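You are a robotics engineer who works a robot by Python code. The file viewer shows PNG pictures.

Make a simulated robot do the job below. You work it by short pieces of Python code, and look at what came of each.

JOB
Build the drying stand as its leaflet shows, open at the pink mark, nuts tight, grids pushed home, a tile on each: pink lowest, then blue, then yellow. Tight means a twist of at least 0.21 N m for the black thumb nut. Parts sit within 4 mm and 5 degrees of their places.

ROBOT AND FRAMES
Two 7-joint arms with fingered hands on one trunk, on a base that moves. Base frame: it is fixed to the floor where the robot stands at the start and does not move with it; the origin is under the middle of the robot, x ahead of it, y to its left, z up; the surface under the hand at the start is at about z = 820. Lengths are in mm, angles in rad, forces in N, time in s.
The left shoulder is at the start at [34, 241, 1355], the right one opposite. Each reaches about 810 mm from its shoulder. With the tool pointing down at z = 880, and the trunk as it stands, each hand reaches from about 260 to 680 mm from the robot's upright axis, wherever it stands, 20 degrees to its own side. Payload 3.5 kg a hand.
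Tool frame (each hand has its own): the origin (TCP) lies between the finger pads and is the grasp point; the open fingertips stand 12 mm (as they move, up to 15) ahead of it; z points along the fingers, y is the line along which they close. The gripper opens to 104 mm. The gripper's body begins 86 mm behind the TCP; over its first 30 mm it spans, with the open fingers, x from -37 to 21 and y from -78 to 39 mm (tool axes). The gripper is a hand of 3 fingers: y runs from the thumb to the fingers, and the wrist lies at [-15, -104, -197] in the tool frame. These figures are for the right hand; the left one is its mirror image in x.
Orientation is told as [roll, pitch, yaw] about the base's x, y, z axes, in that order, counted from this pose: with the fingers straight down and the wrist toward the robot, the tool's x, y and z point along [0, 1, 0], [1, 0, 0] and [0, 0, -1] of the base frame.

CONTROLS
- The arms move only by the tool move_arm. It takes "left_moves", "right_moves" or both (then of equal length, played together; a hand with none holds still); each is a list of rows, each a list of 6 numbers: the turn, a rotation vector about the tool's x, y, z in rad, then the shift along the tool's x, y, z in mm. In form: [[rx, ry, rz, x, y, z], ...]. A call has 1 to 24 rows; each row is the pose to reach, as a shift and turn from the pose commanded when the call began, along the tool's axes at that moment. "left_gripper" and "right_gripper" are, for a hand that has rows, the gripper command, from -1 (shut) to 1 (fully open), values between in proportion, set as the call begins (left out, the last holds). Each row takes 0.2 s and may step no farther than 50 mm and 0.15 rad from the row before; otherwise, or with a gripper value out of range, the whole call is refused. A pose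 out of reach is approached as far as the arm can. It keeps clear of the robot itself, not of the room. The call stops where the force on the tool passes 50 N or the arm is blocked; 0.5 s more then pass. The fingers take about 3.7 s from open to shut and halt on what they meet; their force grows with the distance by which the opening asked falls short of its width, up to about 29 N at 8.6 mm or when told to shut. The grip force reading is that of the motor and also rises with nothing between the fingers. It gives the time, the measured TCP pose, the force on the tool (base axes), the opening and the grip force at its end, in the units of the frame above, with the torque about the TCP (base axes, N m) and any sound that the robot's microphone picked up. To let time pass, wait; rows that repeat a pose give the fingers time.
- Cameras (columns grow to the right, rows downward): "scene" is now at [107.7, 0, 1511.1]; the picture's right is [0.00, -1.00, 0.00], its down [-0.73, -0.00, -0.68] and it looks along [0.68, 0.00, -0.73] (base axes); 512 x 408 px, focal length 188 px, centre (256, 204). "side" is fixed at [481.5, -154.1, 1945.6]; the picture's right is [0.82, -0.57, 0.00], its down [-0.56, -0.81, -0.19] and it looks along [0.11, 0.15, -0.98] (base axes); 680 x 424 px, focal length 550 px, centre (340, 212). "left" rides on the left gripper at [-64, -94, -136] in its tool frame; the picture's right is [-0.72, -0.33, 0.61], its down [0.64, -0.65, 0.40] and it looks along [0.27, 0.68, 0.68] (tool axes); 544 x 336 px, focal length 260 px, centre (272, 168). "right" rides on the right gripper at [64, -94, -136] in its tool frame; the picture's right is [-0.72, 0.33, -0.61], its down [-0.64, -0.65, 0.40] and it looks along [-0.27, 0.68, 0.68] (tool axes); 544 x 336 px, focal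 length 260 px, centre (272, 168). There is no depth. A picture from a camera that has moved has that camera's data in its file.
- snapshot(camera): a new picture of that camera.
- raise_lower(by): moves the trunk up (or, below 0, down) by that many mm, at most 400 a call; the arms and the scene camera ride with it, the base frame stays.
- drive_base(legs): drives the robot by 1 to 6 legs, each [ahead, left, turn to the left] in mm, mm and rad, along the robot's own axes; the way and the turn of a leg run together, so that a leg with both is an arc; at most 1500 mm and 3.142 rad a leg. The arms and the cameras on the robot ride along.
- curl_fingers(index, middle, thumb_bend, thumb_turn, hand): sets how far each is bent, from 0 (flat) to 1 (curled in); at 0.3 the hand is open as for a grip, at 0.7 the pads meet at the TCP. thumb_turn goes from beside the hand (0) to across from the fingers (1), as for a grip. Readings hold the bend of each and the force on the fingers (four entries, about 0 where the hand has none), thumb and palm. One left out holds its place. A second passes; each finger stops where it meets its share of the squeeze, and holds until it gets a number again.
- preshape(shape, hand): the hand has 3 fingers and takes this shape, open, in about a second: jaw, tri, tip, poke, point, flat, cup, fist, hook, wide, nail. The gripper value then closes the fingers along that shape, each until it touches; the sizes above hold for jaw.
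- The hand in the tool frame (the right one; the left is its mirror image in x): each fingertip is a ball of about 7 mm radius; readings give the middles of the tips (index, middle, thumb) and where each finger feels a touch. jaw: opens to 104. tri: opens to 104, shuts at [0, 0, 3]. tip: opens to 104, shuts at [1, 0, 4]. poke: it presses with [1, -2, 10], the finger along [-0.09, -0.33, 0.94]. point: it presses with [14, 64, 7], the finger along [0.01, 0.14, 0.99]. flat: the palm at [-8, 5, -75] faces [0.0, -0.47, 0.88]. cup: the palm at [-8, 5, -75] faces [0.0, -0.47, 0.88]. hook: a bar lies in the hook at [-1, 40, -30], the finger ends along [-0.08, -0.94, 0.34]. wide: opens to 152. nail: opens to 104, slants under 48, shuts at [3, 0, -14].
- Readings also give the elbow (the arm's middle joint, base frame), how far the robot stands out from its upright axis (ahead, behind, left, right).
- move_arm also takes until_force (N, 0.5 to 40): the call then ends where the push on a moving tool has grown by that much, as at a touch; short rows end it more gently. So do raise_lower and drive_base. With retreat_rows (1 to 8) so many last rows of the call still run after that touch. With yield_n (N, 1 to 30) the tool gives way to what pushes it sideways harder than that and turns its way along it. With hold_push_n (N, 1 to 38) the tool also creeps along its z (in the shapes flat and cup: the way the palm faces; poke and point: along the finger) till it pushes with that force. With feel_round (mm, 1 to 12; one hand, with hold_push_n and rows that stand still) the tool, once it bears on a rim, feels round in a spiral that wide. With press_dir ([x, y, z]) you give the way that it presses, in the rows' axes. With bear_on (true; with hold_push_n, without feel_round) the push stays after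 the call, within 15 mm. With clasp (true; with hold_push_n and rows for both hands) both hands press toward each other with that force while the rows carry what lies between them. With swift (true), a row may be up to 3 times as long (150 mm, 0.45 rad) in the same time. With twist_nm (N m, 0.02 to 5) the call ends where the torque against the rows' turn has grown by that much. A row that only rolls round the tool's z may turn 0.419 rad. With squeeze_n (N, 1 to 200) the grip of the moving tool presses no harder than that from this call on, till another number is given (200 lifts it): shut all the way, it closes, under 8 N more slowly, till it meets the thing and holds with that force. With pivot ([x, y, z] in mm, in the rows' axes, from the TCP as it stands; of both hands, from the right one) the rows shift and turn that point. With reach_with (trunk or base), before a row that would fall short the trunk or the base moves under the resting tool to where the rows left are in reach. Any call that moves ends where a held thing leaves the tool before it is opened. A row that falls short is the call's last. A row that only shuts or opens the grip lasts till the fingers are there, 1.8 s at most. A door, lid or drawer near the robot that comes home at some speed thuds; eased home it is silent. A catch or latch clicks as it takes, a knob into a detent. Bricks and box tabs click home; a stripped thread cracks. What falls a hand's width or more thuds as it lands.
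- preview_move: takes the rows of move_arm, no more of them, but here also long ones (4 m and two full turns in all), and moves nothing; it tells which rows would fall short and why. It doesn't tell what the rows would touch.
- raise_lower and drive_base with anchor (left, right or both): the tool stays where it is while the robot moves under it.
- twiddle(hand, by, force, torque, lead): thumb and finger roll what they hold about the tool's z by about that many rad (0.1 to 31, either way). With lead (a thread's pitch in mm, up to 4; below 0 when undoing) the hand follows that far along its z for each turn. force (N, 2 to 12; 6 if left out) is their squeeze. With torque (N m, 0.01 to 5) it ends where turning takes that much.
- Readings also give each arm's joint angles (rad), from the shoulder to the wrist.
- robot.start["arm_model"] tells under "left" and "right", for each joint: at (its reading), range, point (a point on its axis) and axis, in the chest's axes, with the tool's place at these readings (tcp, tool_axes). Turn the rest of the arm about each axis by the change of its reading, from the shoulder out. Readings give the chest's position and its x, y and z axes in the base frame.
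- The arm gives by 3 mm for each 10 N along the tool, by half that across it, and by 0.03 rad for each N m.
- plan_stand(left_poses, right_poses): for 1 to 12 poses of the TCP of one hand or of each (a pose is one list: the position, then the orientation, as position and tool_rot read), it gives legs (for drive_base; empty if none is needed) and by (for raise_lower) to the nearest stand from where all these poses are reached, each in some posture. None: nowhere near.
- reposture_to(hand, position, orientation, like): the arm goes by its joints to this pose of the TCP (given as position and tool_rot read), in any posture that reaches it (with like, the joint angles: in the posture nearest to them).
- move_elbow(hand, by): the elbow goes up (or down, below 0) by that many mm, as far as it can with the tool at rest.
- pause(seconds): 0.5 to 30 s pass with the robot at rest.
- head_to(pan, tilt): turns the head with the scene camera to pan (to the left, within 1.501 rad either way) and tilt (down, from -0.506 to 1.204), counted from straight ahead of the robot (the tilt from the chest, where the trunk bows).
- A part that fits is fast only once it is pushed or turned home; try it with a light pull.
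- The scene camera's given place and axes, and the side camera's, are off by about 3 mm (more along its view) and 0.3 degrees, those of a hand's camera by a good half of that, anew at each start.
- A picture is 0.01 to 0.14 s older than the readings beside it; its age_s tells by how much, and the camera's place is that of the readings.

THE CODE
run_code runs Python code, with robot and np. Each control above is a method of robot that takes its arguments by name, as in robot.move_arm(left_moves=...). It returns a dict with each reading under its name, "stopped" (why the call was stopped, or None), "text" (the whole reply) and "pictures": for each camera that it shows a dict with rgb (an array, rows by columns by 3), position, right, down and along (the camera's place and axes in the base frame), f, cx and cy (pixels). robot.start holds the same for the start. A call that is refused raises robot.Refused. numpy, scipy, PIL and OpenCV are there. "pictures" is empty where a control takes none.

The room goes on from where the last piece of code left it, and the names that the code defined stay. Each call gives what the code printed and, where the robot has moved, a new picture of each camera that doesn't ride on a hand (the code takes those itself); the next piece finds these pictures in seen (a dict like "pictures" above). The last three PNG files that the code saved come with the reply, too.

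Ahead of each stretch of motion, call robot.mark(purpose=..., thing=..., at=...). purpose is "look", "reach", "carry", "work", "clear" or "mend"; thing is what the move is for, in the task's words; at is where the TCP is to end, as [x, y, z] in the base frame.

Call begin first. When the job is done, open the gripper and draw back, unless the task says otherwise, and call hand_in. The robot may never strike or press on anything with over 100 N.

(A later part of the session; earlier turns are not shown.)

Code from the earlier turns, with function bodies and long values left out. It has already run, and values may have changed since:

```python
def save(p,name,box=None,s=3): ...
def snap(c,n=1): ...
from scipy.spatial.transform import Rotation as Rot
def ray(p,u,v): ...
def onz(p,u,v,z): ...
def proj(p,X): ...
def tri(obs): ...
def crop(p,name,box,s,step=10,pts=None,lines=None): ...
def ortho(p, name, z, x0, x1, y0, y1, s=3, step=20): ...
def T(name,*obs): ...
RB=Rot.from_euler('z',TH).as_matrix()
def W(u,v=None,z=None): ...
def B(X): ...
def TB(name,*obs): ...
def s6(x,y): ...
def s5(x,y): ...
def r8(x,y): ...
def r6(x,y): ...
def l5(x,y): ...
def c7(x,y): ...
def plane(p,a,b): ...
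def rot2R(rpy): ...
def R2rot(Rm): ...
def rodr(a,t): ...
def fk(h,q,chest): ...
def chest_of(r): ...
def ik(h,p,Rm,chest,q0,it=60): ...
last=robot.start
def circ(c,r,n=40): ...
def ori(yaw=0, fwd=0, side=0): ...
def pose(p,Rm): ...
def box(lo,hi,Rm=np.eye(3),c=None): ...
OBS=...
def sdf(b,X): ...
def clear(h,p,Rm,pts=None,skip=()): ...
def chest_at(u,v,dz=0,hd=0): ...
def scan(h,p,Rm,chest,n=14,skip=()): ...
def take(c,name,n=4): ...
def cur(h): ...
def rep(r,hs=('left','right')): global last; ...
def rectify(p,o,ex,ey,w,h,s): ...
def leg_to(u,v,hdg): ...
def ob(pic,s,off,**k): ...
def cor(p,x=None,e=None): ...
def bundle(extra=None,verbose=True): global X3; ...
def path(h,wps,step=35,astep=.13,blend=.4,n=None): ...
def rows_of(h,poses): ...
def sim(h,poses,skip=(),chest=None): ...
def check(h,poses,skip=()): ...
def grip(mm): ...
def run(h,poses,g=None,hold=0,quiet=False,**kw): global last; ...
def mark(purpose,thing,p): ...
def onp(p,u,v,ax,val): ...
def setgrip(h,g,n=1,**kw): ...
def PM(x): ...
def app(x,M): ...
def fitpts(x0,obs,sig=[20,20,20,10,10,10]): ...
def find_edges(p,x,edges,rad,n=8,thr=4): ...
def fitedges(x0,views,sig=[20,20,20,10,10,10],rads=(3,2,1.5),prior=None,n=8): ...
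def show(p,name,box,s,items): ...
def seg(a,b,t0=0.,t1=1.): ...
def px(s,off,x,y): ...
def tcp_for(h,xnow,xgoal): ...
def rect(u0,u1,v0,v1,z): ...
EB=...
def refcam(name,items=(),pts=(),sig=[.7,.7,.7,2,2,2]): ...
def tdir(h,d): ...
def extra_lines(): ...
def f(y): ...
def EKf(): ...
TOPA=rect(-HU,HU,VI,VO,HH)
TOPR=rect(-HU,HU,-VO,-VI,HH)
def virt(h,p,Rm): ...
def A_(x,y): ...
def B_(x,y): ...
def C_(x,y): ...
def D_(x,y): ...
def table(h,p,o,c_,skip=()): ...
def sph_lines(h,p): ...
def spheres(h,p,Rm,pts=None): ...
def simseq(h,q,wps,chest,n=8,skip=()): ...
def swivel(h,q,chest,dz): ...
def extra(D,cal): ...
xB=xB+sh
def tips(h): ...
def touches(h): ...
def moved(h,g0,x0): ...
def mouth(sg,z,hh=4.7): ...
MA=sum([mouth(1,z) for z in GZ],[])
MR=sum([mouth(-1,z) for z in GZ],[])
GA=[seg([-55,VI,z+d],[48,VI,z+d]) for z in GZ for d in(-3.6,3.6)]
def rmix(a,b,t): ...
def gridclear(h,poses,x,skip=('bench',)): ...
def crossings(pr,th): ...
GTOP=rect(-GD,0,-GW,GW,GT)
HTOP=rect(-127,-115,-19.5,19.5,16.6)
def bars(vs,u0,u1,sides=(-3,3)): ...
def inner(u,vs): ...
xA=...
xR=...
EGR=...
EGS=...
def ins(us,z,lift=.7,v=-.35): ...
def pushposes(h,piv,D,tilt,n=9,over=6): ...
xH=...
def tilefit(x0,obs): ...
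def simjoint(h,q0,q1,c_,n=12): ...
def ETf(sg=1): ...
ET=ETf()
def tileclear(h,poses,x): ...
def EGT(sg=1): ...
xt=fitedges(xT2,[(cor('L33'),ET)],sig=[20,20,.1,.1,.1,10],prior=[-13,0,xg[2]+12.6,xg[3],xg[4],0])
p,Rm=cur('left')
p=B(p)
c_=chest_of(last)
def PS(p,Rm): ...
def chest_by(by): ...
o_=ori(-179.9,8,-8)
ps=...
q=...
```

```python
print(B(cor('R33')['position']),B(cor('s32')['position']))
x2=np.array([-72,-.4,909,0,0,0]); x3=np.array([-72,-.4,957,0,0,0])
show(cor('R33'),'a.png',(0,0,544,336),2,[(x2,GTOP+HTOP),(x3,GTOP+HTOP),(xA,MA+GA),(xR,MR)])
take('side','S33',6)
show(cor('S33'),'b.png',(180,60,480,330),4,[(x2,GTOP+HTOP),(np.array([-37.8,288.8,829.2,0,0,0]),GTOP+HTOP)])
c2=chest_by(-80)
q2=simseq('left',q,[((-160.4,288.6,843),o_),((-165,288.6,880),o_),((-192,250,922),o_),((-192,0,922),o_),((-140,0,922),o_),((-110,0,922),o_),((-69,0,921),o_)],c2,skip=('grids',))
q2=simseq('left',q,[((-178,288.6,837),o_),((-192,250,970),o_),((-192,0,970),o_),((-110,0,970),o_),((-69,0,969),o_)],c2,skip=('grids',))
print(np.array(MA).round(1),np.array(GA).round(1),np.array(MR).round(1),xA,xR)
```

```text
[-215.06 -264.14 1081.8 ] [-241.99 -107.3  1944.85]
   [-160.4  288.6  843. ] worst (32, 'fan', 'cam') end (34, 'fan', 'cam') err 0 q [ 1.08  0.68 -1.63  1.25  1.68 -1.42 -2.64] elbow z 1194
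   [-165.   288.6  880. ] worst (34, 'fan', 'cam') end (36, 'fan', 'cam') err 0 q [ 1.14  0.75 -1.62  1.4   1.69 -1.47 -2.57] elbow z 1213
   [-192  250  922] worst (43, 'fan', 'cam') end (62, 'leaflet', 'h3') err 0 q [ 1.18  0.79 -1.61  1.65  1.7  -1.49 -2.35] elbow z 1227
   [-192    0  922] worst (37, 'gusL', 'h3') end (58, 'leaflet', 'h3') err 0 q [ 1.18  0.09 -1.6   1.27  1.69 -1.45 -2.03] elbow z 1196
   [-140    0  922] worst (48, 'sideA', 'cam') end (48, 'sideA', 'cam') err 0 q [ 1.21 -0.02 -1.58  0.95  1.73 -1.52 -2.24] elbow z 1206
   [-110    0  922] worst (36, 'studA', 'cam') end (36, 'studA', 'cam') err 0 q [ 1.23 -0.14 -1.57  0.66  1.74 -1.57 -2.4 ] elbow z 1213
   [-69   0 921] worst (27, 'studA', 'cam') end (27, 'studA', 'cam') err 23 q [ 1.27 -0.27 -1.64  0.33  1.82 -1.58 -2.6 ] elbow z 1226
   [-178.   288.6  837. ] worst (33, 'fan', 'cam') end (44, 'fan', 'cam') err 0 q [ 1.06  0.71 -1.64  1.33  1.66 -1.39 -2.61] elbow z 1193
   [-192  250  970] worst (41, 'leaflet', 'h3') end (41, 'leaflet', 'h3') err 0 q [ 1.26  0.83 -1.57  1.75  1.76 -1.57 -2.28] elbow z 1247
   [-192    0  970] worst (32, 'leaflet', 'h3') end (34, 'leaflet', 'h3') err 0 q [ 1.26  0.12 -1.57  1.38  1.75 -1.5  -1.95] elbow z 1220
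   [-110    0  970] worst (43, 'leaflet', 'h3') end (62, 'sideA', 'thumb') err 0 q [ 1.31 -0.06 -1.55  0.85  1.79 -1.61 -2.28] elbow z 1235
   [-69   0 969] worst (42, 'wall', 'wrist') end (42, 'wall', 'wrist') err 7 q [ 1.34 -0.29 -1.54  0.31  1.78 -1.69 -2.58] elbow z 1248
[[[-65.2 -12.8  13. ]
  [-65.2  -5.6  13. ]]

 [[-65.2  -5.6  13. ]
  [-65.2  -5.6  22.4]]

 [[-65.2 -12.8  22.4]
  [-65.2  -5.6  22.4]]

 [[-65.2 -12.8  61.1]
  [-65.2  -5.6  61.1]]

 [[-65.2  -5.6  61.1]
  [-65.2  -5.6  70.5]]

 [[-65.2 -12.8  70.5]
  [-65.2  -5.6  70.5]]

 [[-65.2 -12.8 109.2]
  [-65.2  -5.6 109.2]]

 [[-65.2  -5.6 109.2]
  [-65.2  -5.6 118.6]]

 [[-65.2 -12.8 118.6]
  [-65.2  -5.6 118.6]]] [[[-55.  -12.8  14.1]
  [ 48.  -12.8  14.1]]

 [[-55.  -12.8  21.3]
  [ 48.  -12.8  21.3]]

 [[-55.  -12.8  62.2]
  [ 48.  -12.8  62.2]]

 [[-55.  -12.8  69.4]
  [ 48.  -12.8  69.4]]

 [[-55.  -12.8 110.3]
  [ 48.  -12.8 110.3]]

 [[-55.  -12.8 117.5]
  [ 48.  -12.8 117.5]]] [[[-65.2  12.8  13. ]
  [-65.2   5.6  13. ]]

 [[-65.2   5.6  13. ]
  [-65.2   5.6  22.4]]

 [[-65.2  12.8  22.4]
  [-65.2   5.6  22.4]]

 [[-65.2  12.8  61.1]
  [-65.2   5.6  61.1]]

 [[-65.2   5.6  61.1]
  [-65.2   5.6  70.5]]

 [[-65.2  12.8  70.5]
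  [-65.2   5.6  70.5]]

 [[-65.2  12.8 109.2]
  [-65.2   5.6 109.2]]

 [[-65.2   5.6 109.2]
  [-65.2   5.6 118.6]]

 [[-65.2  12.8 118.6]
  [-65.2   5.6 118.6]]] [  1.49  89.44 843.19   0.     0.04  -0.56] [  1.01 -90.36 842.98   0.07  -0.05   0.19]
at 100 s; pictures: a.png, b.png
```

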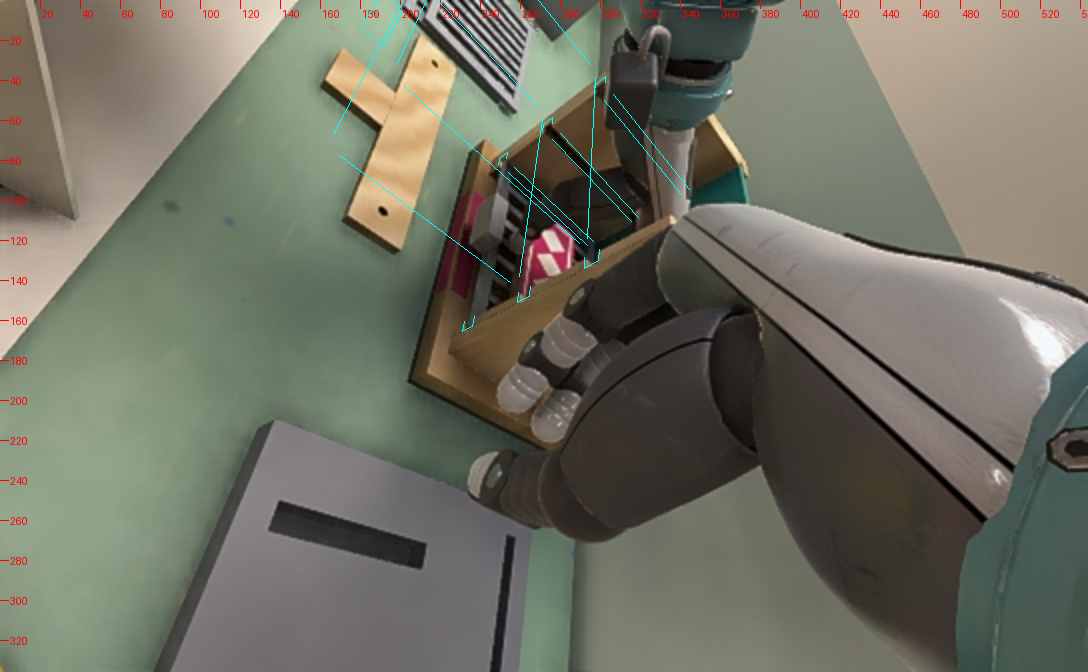

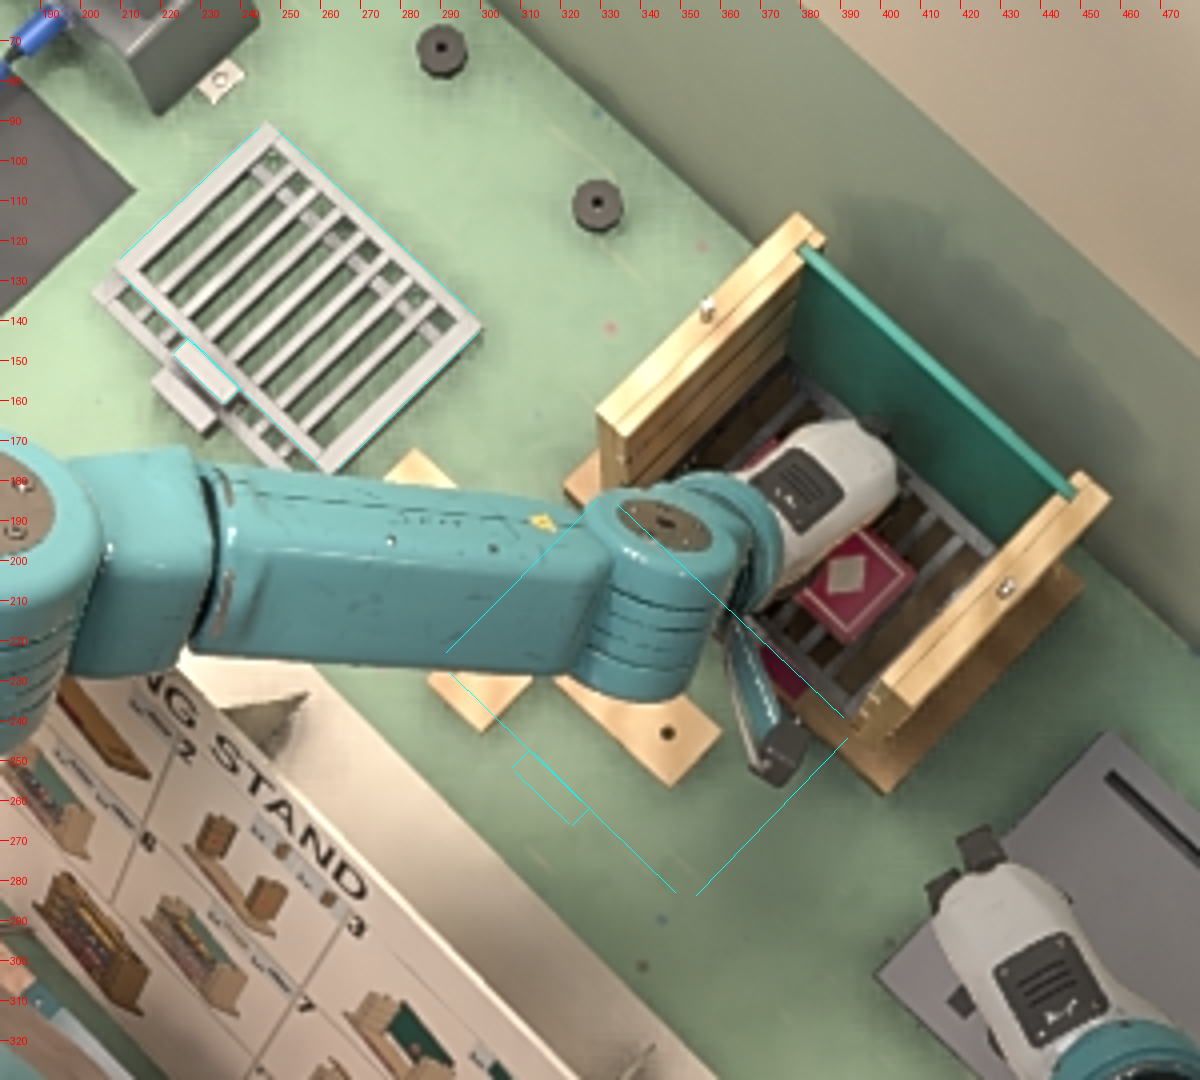

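```python
p,Rm=cur('left'); p=B(p)
mark('clear','pink tile',[-17,0,990])
setgrip('left',grip(57))
ps=path('left',[(p+[-1,1,25],Rm),((-17,1,990),Rm)],step=30)
s,t=check('left',ps)
if s[0]>15 and t.startswith('every'):
    run('left',ps)
take('left','L34'); take('right','R34')
xg=fitedges(xH,[(cor('L34'),EGT()[:1]+EGT()[3:]+bars([36,54],-12,-30))],sig=[5,5,.5,.2,.2,2])
xt=fitedges(xt+[0,-1,0,0,0,0],[(cor('L34'),ET)],sig=[20,20,.1,.1,.1,10],prior=[-13,0,xg[2]+12.6,xg[3],xg[4],0])
show(cor('L34'),'a.png',(160,120,440,336),4,[(xg,EGT()),(xt,ET)])
oG2=ori(-179.9,8,-8)
ps=path('left',[((-22,3,1030),Rm),((-80,70,1070),ori(-35,0)),((-150,200,1040),ori(-105,5)),((-162,290,965),oG2)],step=45,astep=.145)
check('left',ps)
```

```text
t 101.2 stopped None chest [-538.49   22.34 1407.2 ] []
  left tcp [ -9.77  -1.48 874.1 ] rpy [ 0.27 -1.55 -0.47] F [-0.2  -0.47  0.3 ] T [ 0.01 -0.    0.  ] gap 58.4 gf 0.1 ff [0.0, 0.2, 0.0, 0.0, 0.2, 0.0]
    q [0.86, -0.248, -1.431, 0.422, 0.202, -0.696, 1.269] elbow [-307.17  163.62 1220.6 ] clear (23, 'back', 'h3')
[[-6.0, 36.2, 3.6], [10.4, 35.2, 4.5], [0.0, -38.8, 2.5]] []
left rows 5 worst (23, 'back', 'h3', 0) ikerr 0.1 q [ 0.96  0.05 -1.37  1.18  0.29 -1.19  1.25] elbow [-271.97  250.35 1231.67]
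preview: every row is in reach
left fingertips at the last pose, as now bent (base frame): [[717.0, -1.0, 987.0], [713.0, 15.0, 987.0], [643.0, -10.0, 987.0]]
t 102.7 stopped None chest [-538.49   22.34 1407.2 ] []
  left tcp [-17.89   1.26 989.9 ] rpy [ 0.27 -1.55 -0.47] F [-0.08  0.63 -0.2 ] T [-0.05 -0.    0.01] gap 57.5 gf 0.2 ff [0.0, 0.0, 0.0, 0.0, 0.0, 0.0]
    q [0.991, 0.056, -1.428, 1.183, 0.325, -1.187, 1.286] elbow [-265.2   252.64 1236.  ] clear (69, 'studA', 'h3')
edge fit [ 53.53  -0.43 859.09  -0.06  -0.01   0.07] sd [0.32 0.14 0.39 0.2  0.2  0.2 ] n 96 rms 0.19
edge fit [-10.77  -2.04 871.69  -0.06  -0.    -0.77] sd [0.11 0.07 0.1  0.1  0.1  0.23] n 78 rms 0.09
left rows 24 worst (68, 'leaflet', 'h3', 18) ikerr 0.1 q [ 1.15  0.71 -1.66  1.32  1.73 -1.48 -2.61] elbow [-297.15  439.21 1299.42]
preview: every row is in reach
left fingertips at the last pose, as now bent (base frame): [[448.0, 251.0, 956.0], [452.0, 234.0, 958.0], [520.0, 260.0, 968.0]]
at 103 s; pictures: scene, side, a.png
```

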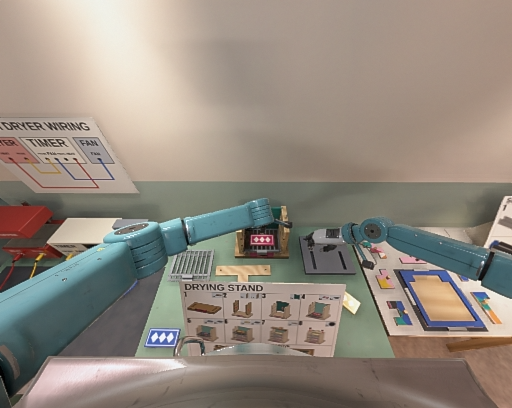

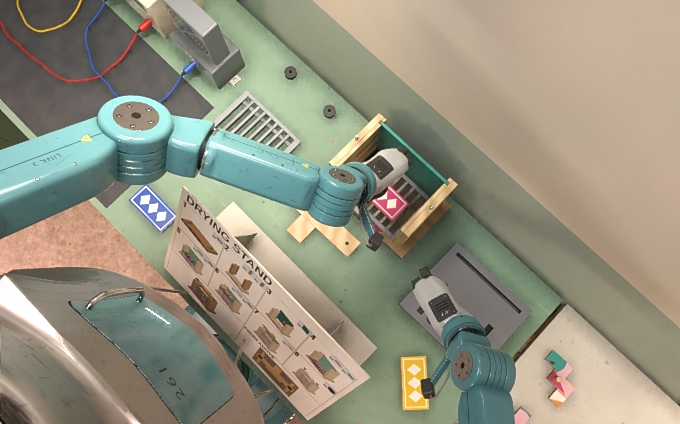

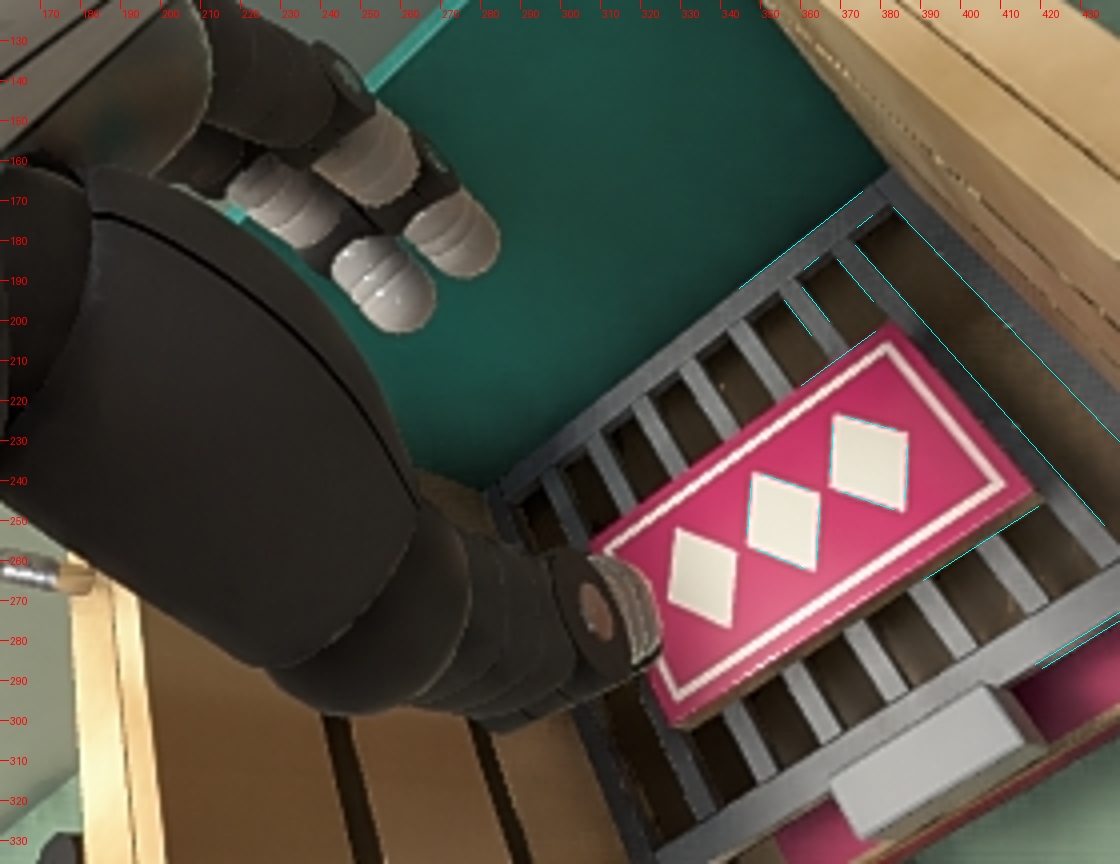

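```python
OBS['tile1']=box([-38,-52,863],[13,49,873])
mark('reach','grid 2',[-162,290,875])
run('left',ps,g=grip(20))
if not last['stopped']:
    rep(robot.raise_lower(by=-90,anchor='right')); print(last['text'].split('\n')[-8:])
take('left','L35'); take('right','R35')
xG2=np.array([-37.8,288.8,829.2,0,0,0]); xG3=np.array([-55.8,288.8,823,0,0,0])
show(cor('L35'),'a.png',(0,0,544,336),2,[(xG2,GTOP+HTOP),(xG3,HTOP)])
print(tips('left'))
```

```text
t 108.0 stopped None chest [-538.47   22.44 1406.8 ] []
  left tcp [-160.67  290.17  965.4 ] rpy [  -8.28   -7.94 -179.93] F [ 0.57 -0.22  0.2 ] T [ 0.02  0.01 -0.02] gap 19.6 gf 0.0 ff [0.1, 0.0, 0.0, 0.0, 0.1, 0.0]
    q [1.147, 0.716, -1.641, 1.328, 1.728, -1.485, -2.606] elbow [-296.59  439.76 1296.8 ] clear (84, 'fan', 'cam')
t 109.8 stopped None chest [-526.35   23.39 1315.5 ] []
  left tcp [-162.16  290.36  875.7 ] rpy [  -8.25   -8.03 -179.71] F [ 0.2  -0.55 -0.4 ] T [-0.02  0.    0.03] gap 19.6 gf 0.0 ff [0.1, 0.0, 0.1, 0.1, 0.0, 0.0]
    q [0.843, 0.7, -1.1, 1.393, 1.412, -1.74, -2.576] elbow [-322.4   437.15 1149.1 ] clear (33, 'fan', 'cam')
  right tcp [-106.95 -195.75  963.6 ] rpy [-0.04 -9.87 71.75] F [-0.65  0.33  0.1 ] T [ 0.01  0.03 -0.02] gap 16.3 gf 0.1 ff [0.0, 0.0, 0.0, 0.0, 0.0, 0.0]
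    q [0.972, 1.082, -1.285, 1.866, 1.482, -0.696, -0.686] elbow [-369.6  -472.53 1221.1 ] clear (65, 'leaflet', 'cam')
['right_joint angles: [0.972, 1.082, -1.285, 1.866, 1.482, -0.696, -0.686]', 'right_elbow: [428.4, -536.1, 1221.1]', 'trunk travel left (down, up): [-411.0, 343.0]', 'robot x, y, heading: [159.6, -84.4, 0.195]', 'stands out: [522.0, 240.0, 490.0, 564.0]', 'chest position: [177.9, -80.3, 1315.5]', 'chest axes: [[0.9789, 0.1964, -0.0561], [-0.1967, 0.9805, 0.0], [0.055, 0.011, 0.9984]]', 'head pan, tilt: [0.0, 0.822]']
[[-178.75  295.38  868.42]
 [-178.41  278.61  870.49]
 [-144.44  290.9   875.29]]
at 110 s; pictures: scene, side, a.png
```

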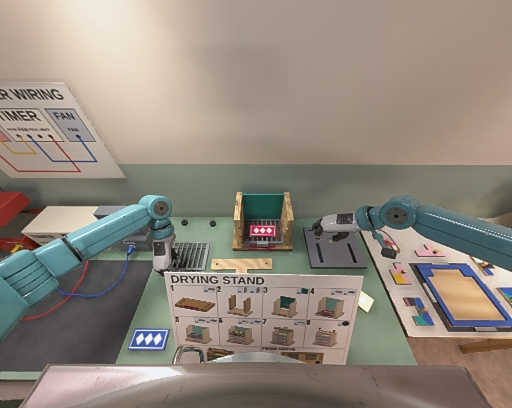

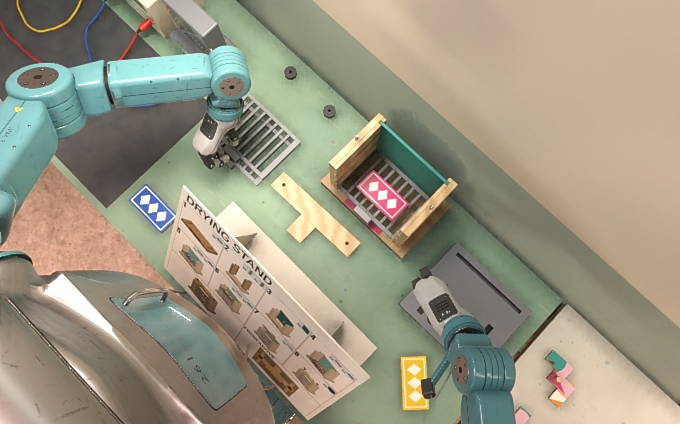

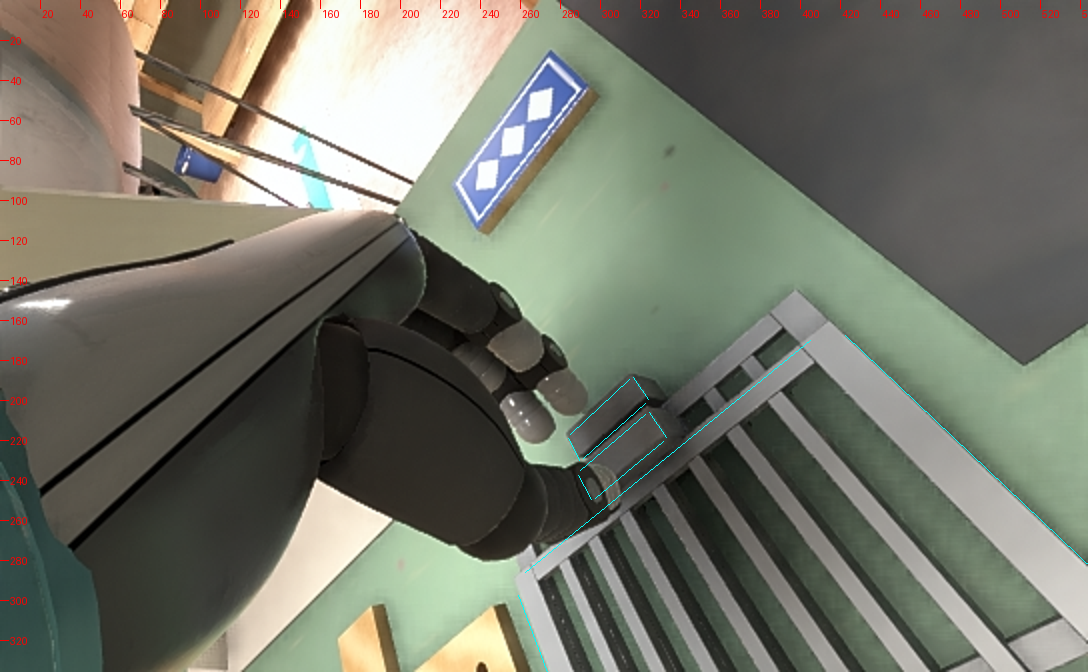

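```python
EH=[seg([-108,82.8,3],[-30,82.8,3]),seg([-100,70.8,3],[-25,70.8,3]),seg([-114.6,30,3],[-114.6,50,3])]+bars([54,36,18,0,-18],-92,-35,sides=(-3,))+bars([54,36,18,0,-18],-92,-35,sides=(3,))+[seg([-127.6,-5,17.2],[-127.6,18,17.2]),seg([-115.7,-2,17.2],[-115.7,18,17.2]),seg([-126,19.5,17.2],[-117,19.5,17.2])]
print(np.array(HTOP).round(1))
xg=fitedges(xG2,[(cor('L35'),EH)],sig=[5,5,2,.3,.3,3])
show(cor('L35'),'a.png',(240,130,544,336),4,[(xg,EH)])
c_=chest_of(last); q=np.array(last['left_joint angles']); o_=oG2
wp=[((-159,289,855),o_),((-141,289,843),o_),((-150,288.6,880),o_),((-192,230,922),o_),((-192,0,922),o_),((-140,0,922),o_),((-110,0,922),o_),((-69,0,921),ori(-179.9,16,-8))]
simseq('left',q,wp,c_,skip=('grids',))
```

```text
[[[-126.4  -19.5   16.6]
  [-115.6  -19.5   16.6]]

 [[-115.   -17.6   16.6]
  [-115.    17.5   16.6]]

 [[-115.6   19.5   16.6]
  [-126.4   19.5   16.6]]

 [[-127.    17.6   16.6]
  [-127.   -17.5   16.6]]]
edge fit [-39.65 288.4  828.3   -0.32  -0.13  -0.15] sd [0.14 0.16 0.41 0.27 0.29 0.13] n 119 rms 0.45
   [-159  289  855] worst (32, 'fan', 'cam') end (33, 'fan', 'cam') err 0 q [ 0.83  0.66 -1.12  1.32  1.38 -1.71 -2.62] elbow z 1142
   [-141  289  843] worst (29, 'fan', 'cam') end (29, 'fan', 'cam') err 0 q [ 0.86  0.59 -1.13  1.17  1.37 -1.7  -2.69] elbow z 1140
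   [-150.   288.6  880. ] worst (29, 'fan', 'cam') end (30, 'fan', 'cam') err 0 q [ 0.87  0.67 -1.1   1.35  1.41 -1.76 -2.59] elbow z 1151
   [-192  230  922] worst (39, 'fan', 'cam') end (57, 'leaflet', 'h3') err 0 q [ 0.85  0.68 -1.08  1.67  1.46 -1.8  -2.28] elbow z 1149
   [-192    0  922] worst (-5, 'leaflet', 'fore') end (-5, 'leaflet', 'fore') err 0 q [ 0.95  0.05 -1.21  1.29  1.35 -1.75 -2.03] elbow z 1133
   [-140    0  922] worst (-2, 'leaflet', 'fore') end (15, 'leaflet', 'elbow') err 0 q [ 1.05 -0.05 -1.19  0.97  1.36 -1.74 -2.22] elbow z 1159
   [-110    0  922] worst (18, 'leaflet', 'elbow') end (36, 'studA', 'cam') err 0 q [ 1.12 -0.15 -1.18  0.69  1.36 -1.73 -2.38] elbow z 1181
   [-69   0 921] worst (36, 'studA', 'cam') end (37, 'studA', 'cam') err 0 q [ 1.17 -0.19 -1.2   0.6   1.3  -1.62 -2.44] elbow z 1194
at 110 s; pictures: a.png
```

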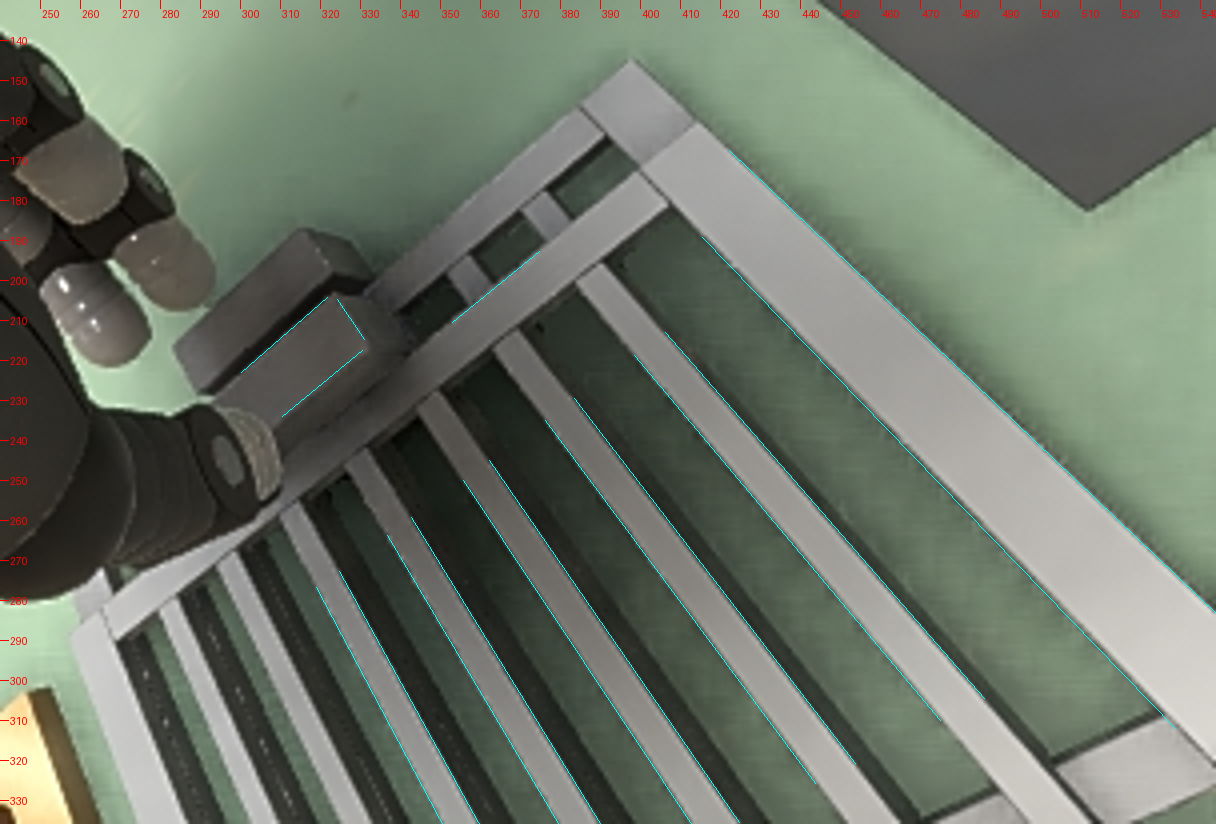

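```python
mark('reach','grid 2',[-142,288.6,843])
rep(robot.move_elbow(hand='left',by=60),('left',))
wps=[(-161.5,289,866),(-160.5,288.6,857),(-157.5,288.6,855),(-153,288.6,855),(-148,288.6,854.6),(-144.5,288.6,852.5),(-142.8,288.6,848.5),(-142,288.6,845),(-142,288.6,843)]
run('left',[(W(np.array(a,float)),oG2) for a in wps],until_force=6)
print(tips('left'),touches('left'))
take('left','L36'); 
xg=np.array(xg)+[14,0,0,0,0,0]
EH+=inner(-106.6,[63,45,27,9])
show(cor('L36'),'a.png',(240,100,544,336),4,[(xg,EH),(xG3+[-1.8,-.4,-.9,0,0,0],HTOP+GTOP)])
```

```text
t 111.2 stopped None chest [-526.33   23.49 1315.4 ] []
  left tcp [-162.24  290.48  875.  ] rpy [  -8.25   -8.03 -179.71] F [-1.2  -0.37  0.3 ] T [-0.    0.03 -0.02] gap 19.6 gf 0.1 ff [0.0, 0.0, 0.0, 0.0, 0.0, 0.0]
    q [1.143, 0.75, -1.597, 1.395, 1.693, -1.491, -2.569] elbow [-296.23  450.81 1200.7 ] clear (33, 'fan', 'cam')
t 113.7 stopped None chest [-526.58   23.23 1315.4 ] []
  left tcp [-141.39  288.68  844.3 ] rpy [ -7.75  -7.84 179.81] F [0.71 0.47 3.9 ] T [-0.    0.09 -0.01] gap 19.6 gf 0.1 ff [0.1, 2.9, 0.0, 0.0, 0.0, 0.1]
    q [1.105, 0.634, -1.592, 1.175, 1.674, -1.485, -2.677] elbow [-281.31  418.17 1183.8 ] clear (30, 'fan', 'cam')
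[[-157.95  293.91  837.11]
 [-157.06  276.83  839.15]
 [-123.67  289.06  843.86]] [None, array([-171.2,  277.8,  839.6]), None]
at 114 s; pictures: scene, side, a.png
```

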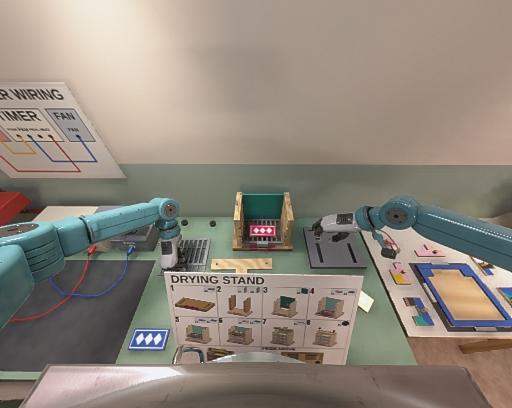

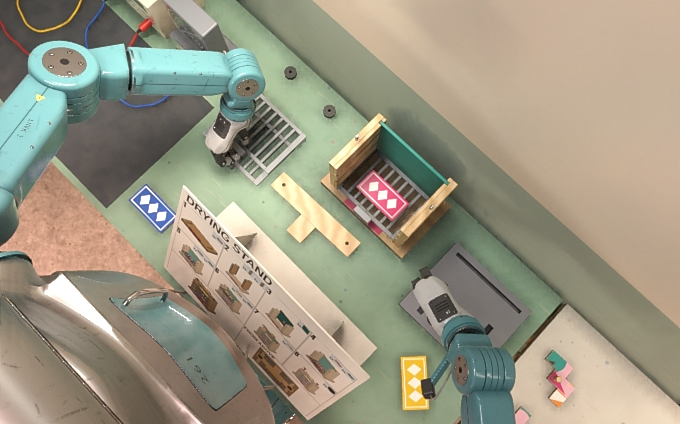

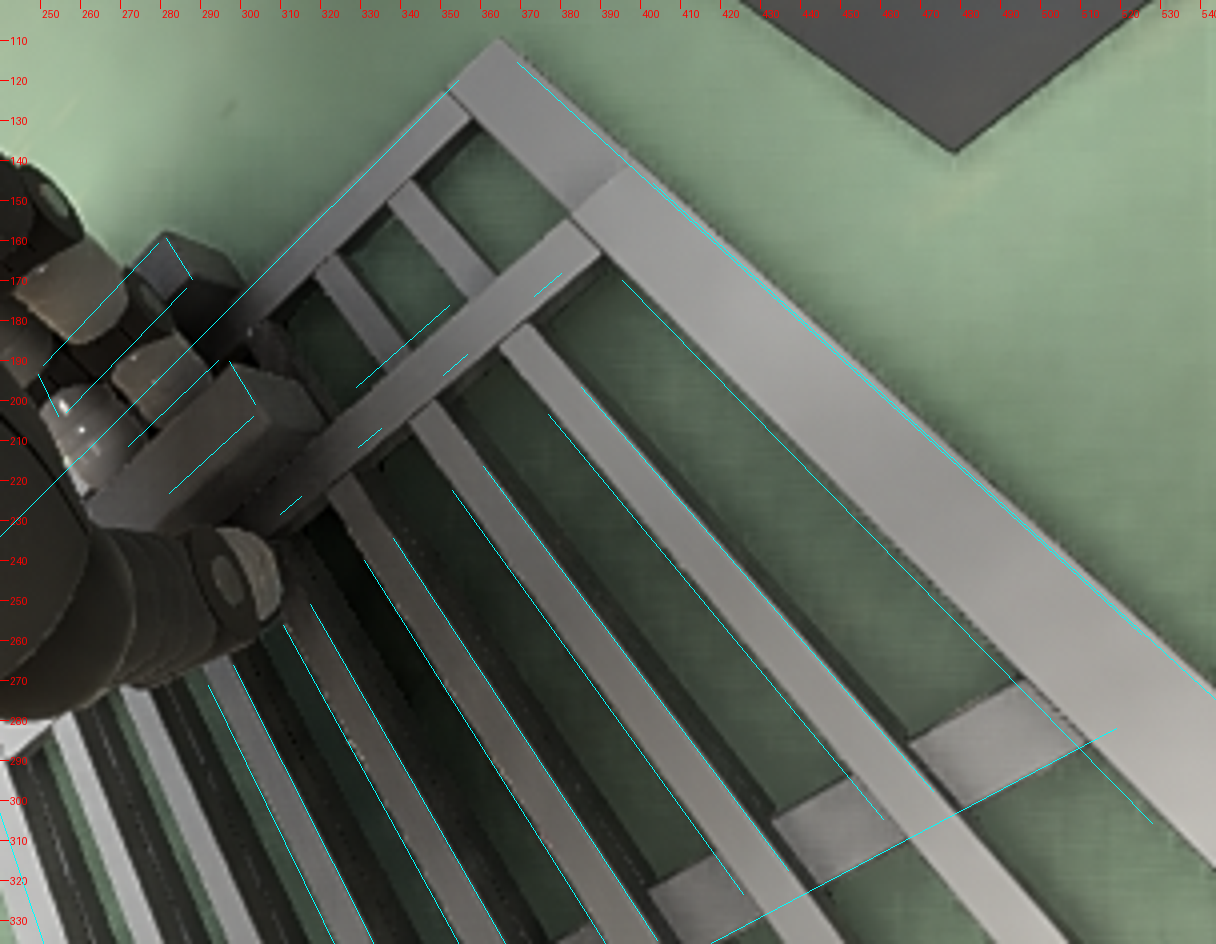

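```python
run('left',[(W(np.array([-141,288.6,843.6])),oG2)],g=-1,hold=4,squeeze_n=16)
print(tips('left'),touches('left'))
take('left','L37')
xg=fitedges(xg+[7,0.3,0,0,0,0],[(cor('L37'),EH)],sig=[5,5,2,2,2,3],rads=(4,3,2,1.5))
show(cor('L37'),'a.png',(240,100,544,336),4,[(xg,EH)])
```

```text
t 114.8 stopped None chest [-526.45   23.41 1315.3 ] []
  left tcp [-141.31  288.05  843.6 ] rpy [  -8.25   -7.8  -179.74] F [-0.88  0.18  2.  ] T [-0.02  0.1   0.02] gap 11.6 gf 15.5 ff [8.6, 6.7, 0.0, 0.0, 13.2, 0.0]
    q [1.1, 0.634, -1.587, 1.164, 1.682, -1.482, -2.684] elbow [-282.02  417.19 1183.2 ] clear (29, 'fan', 'cam')
[[-152.03  293.49  837.55]
 [-151.85  276.57  840.75]
 [-129.29  287.89  842.84]] [array([-148.4,  293.2,  838.2]), array([-146.4,  275.7,  840.5]), array([-134.3,  287.4,  842.7])]
edge fit [-21.11 294.94 832.65  -0.3   -2.61   2.7 ] sd [0.12 0.16 0.45 0.22 0.32 0.12] n 143 rms 0.58
at 115 s; pictures: scene, side, a.png
```

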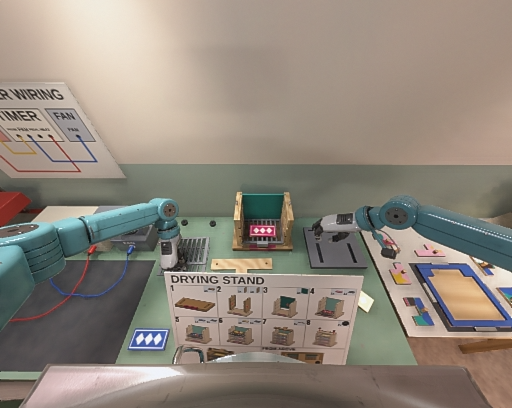

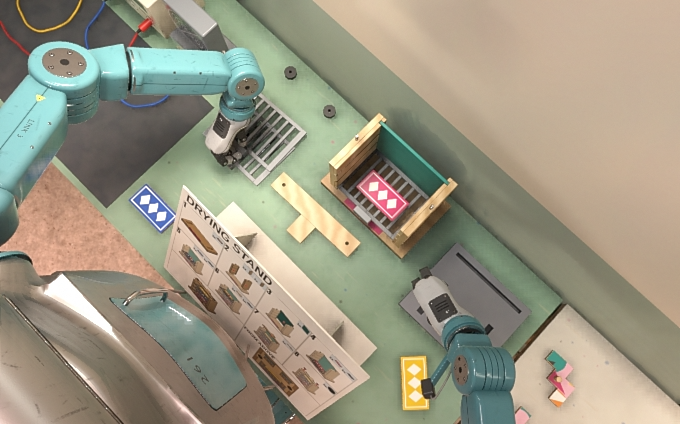

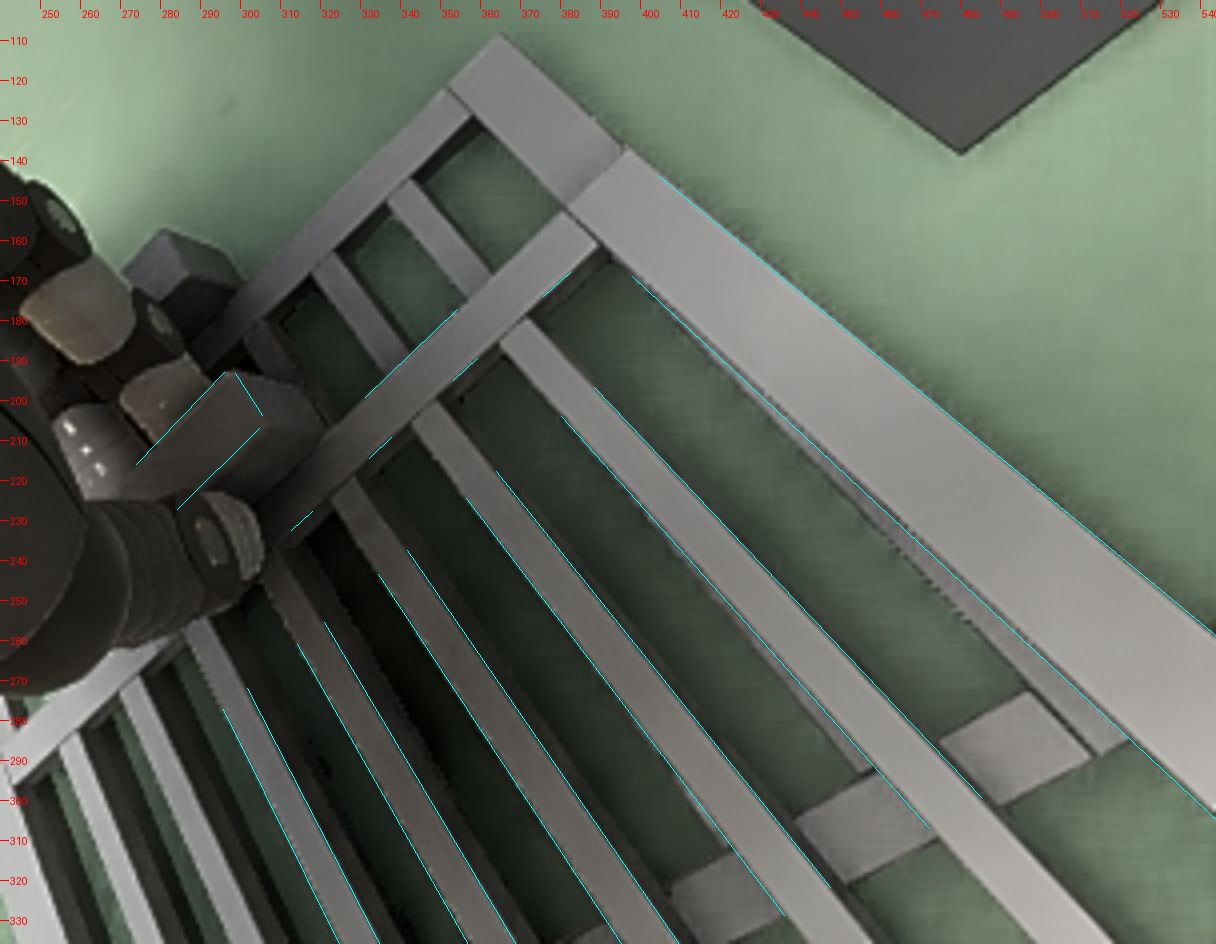

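```python
g0=cur('left'); xg0=xg.copy()
mark('carry','grid 2',[-193,0,924])
P1,R1=tcp_for('left',xg,[-72,240,905,0,-1,0])
p=B(g0[0])
ps=[(W(p+[0,0,d]),g0[1]) for d in (3,9)]+path('left',[(p+[0,0,42],g0[1]),(P1,R1)],step=22)[1:]
s,t=check('left',ps,skip=('grids',)); gridclear('left',ps,xg,skip=('bench','grids'))
print([B(a[0]).round() for a in ps])
if s[0]>15 and t.startswith('every'): run('left',ps)
print(tips('left'),touches('left'))
take('left','L38'); take('side','S38')
xk=moved('left',g0,xg0); print('kin',xk)
xg=fitedges(xk,[(cor('L38'),EH)],sig=[5,5,5,3,3,3],rads=(5,3,2,1.5))
show(cor('L38'),'a.png',(240,100,544,336),4,[(xg,EH)])
```

```text
left rows 8 worst (29, 'fan', 'cam', 0) ikerr 0.1 q [ 1.19  0.74 -1.57  1.63  1.72 -1.56 -2.36] elbow [-288.09  446.61 1211.49]
preview: every row is in reach
left fingertips at the last pose, as now bent (base frame): [[452.0, 200.0, 912.0], [455.0, 184.0, 915.0], [476.0, 198.0, 917.0]]
grid clear (34.3, 'fanfoot', 0)
[array([-141.,  288.,  847.]), array([-141.,  288.,  853.]), array([-141.,  288.,  873.]), array([-148.,  281.,  889.]), array([-161.,  269.,  898.]), array([-173.,  257.,  907.]), array([-186.,  245.,  915.]), array([-192.,  239.,  919.])]
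t 116.8 stopped None chest [-526.23   23.47 1315.  ] []
  left tcp [-191.27  239.36  918.5 ] rpy [ -8.04  -6.3  177.86] F [-0.06  0.22 -1.1 ] T [-0.01  0.01 -0.03] gap 11.3 gf 15.8 ff [8.8, 4.8, 0.0, 0.1, 13.6, 0.0]
    q [1.194, 0.744, -1.588, 1.632, 1.714, -1.545, -2.353] elbow [-287.58  444.09 1209.9 ] clear (63, 'leaflet', 'h3')
[[-201.85  245.33  912.72]
 [-202.37  228.39  915.76]
 [-179.29  238.67  917.49]] [array([-197.1,  245.5,  912.7]), array([-197.1,  228.2,  915.5]), array([-183.4,  239. ,  917.7])]
kin [-71.12 240.97 905.19   0.18  -1.47   0.12]
edge fit [-69.99 240.98 906.17   1.61  -1.33   0.28] sd [0.17 0.13 0.46 0.29 0.32 0.14] n 141 rms 0.69
at 117 s; pictures: scene, side, a.png
```

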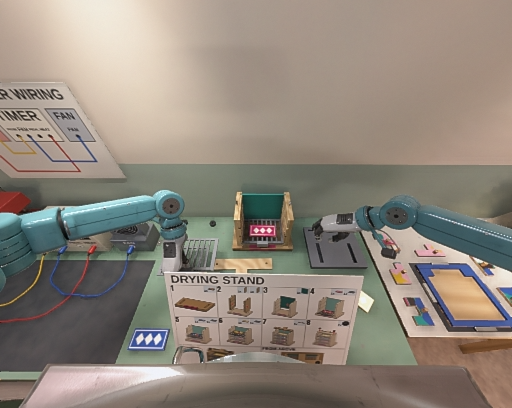

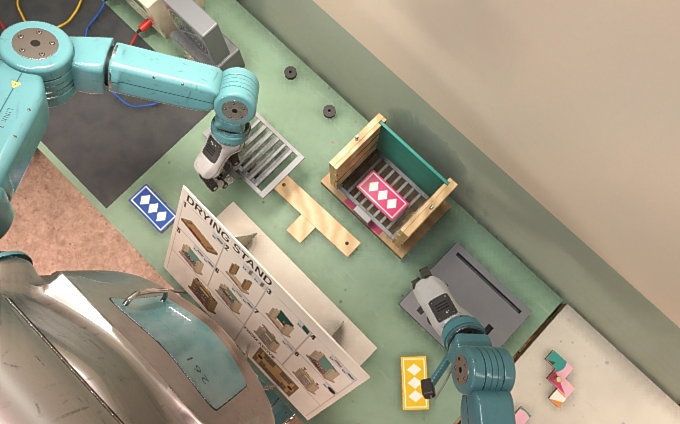

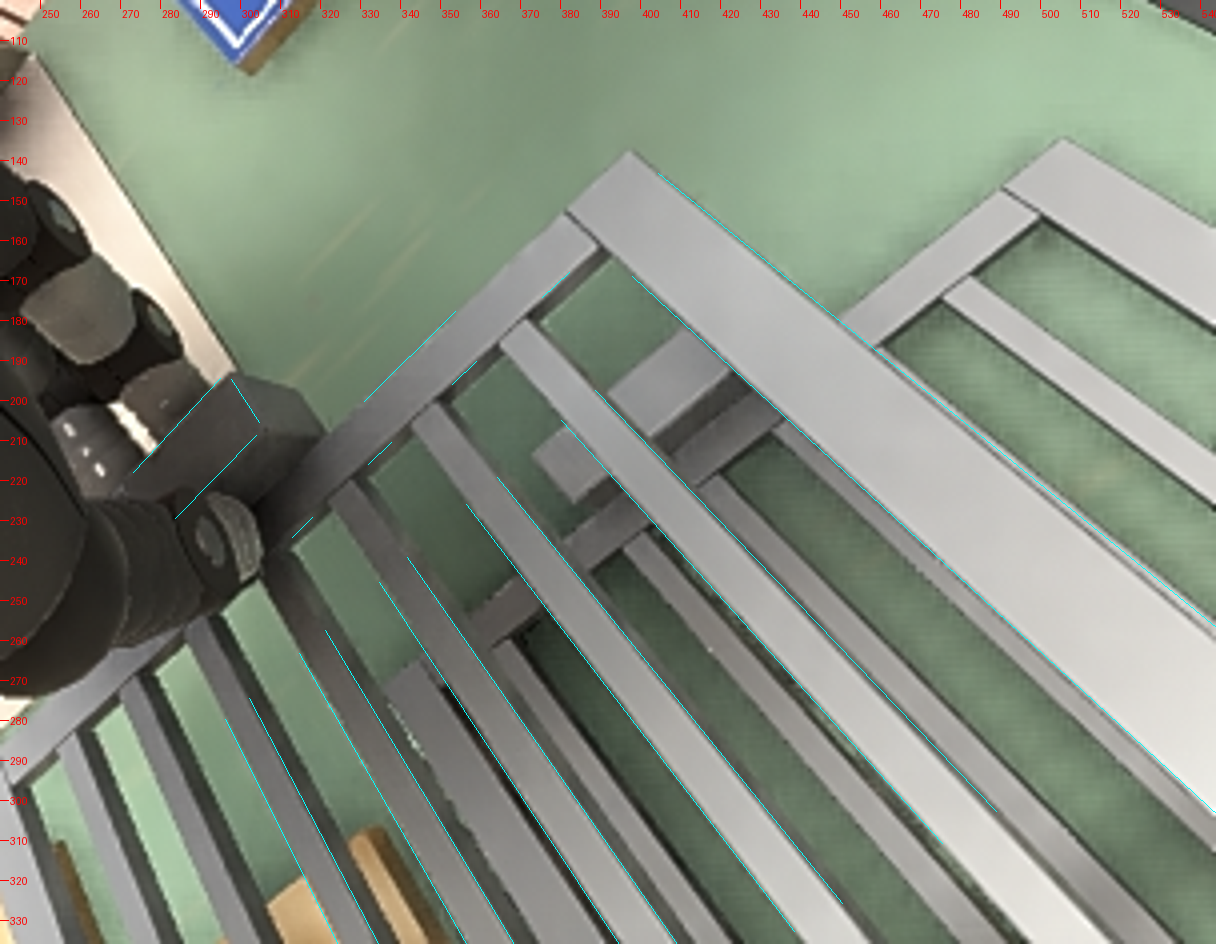

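```python
xg=(xk+xg)/2; g0=cur('left'); xg0=xg.copy()
ps=path('left',[tcp_for('left',xg,[-80,185,909,0,0,0]),tcp_for('left',xg,[-80,25,909,0,0,0]),tcp_for('left',xg,[-73,-.4,909,0,0,-.15])],step=35)
s,t=check('left',ps); gc=gridclear('left',ps,xg)
if s[0]>20 and gc>5 and t.startswith('every'): run('left',ps)
take('left','L39'); take('side','S39',6); take('right','R39')
xk=moved('left',g0,xg0); print('kin',xk)
refcam('R39',[(xA,TOPA+MA+GA[2:]),(xR,TOPR),(xB,EB)],sig=[1.5,1.5,1.5,3,3,3])
show(cor('R39'),'a.png',(140,0,390,230),5,[(xk,EGR),(xA,MA+GA[2:]+TOPA),(xR,MR+TOPR)])
show(cor('S39'),'b.png',(270,130,470,310),5,[(xk,EGS),(xA,TOPA),(xR,TOPR)])
```

```text
left rows 8 worst (38, 'gusL', 'h3', 3) ikerr 0.0 q [ 1.2   0.07 -1.58  1.23  1.74 -1.52 -2.09] elbow [-231.01  255.73 1188.46]
preview: every row is in reach
left fingertips at the last pose, as now bent (base frame): [[496.0, -36.0, 919.0], [499.0, -53.0, 922.0], [520.0, -38.0, 923.0]]
grid clear (8.3, 'sideA', 7)
t 119.1 stopped None chest [-526.35   23.39 1315.6 ] []
  left tcp [-193.97   -0.73  925.1 ] rpy [ -9.03  -4.64 177.77] F [ 0.43  0.12 -1.4 ] T [0.01 0.06 0.03] gap 11.2 gf 16.0 ff [8.6, 5.3, 0.1, 0.0, 13.9, 0.1]
    q [1.206, 0.065, -1.593, 1.225, 1.756, -1.51, -2.098] elbow [-231.12  255.85 1192.2 ] clear (55, 'leaflet', 'fore')
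kin [-73.66  -0.06 908.83  -0.09   0.23  -0.13]
cam R39 [0.64 2.09 1.04 8.84 0.17 0.37] n 212 rms 0.76
at 119 s; pictures: scene, side, a.png, b.png
```

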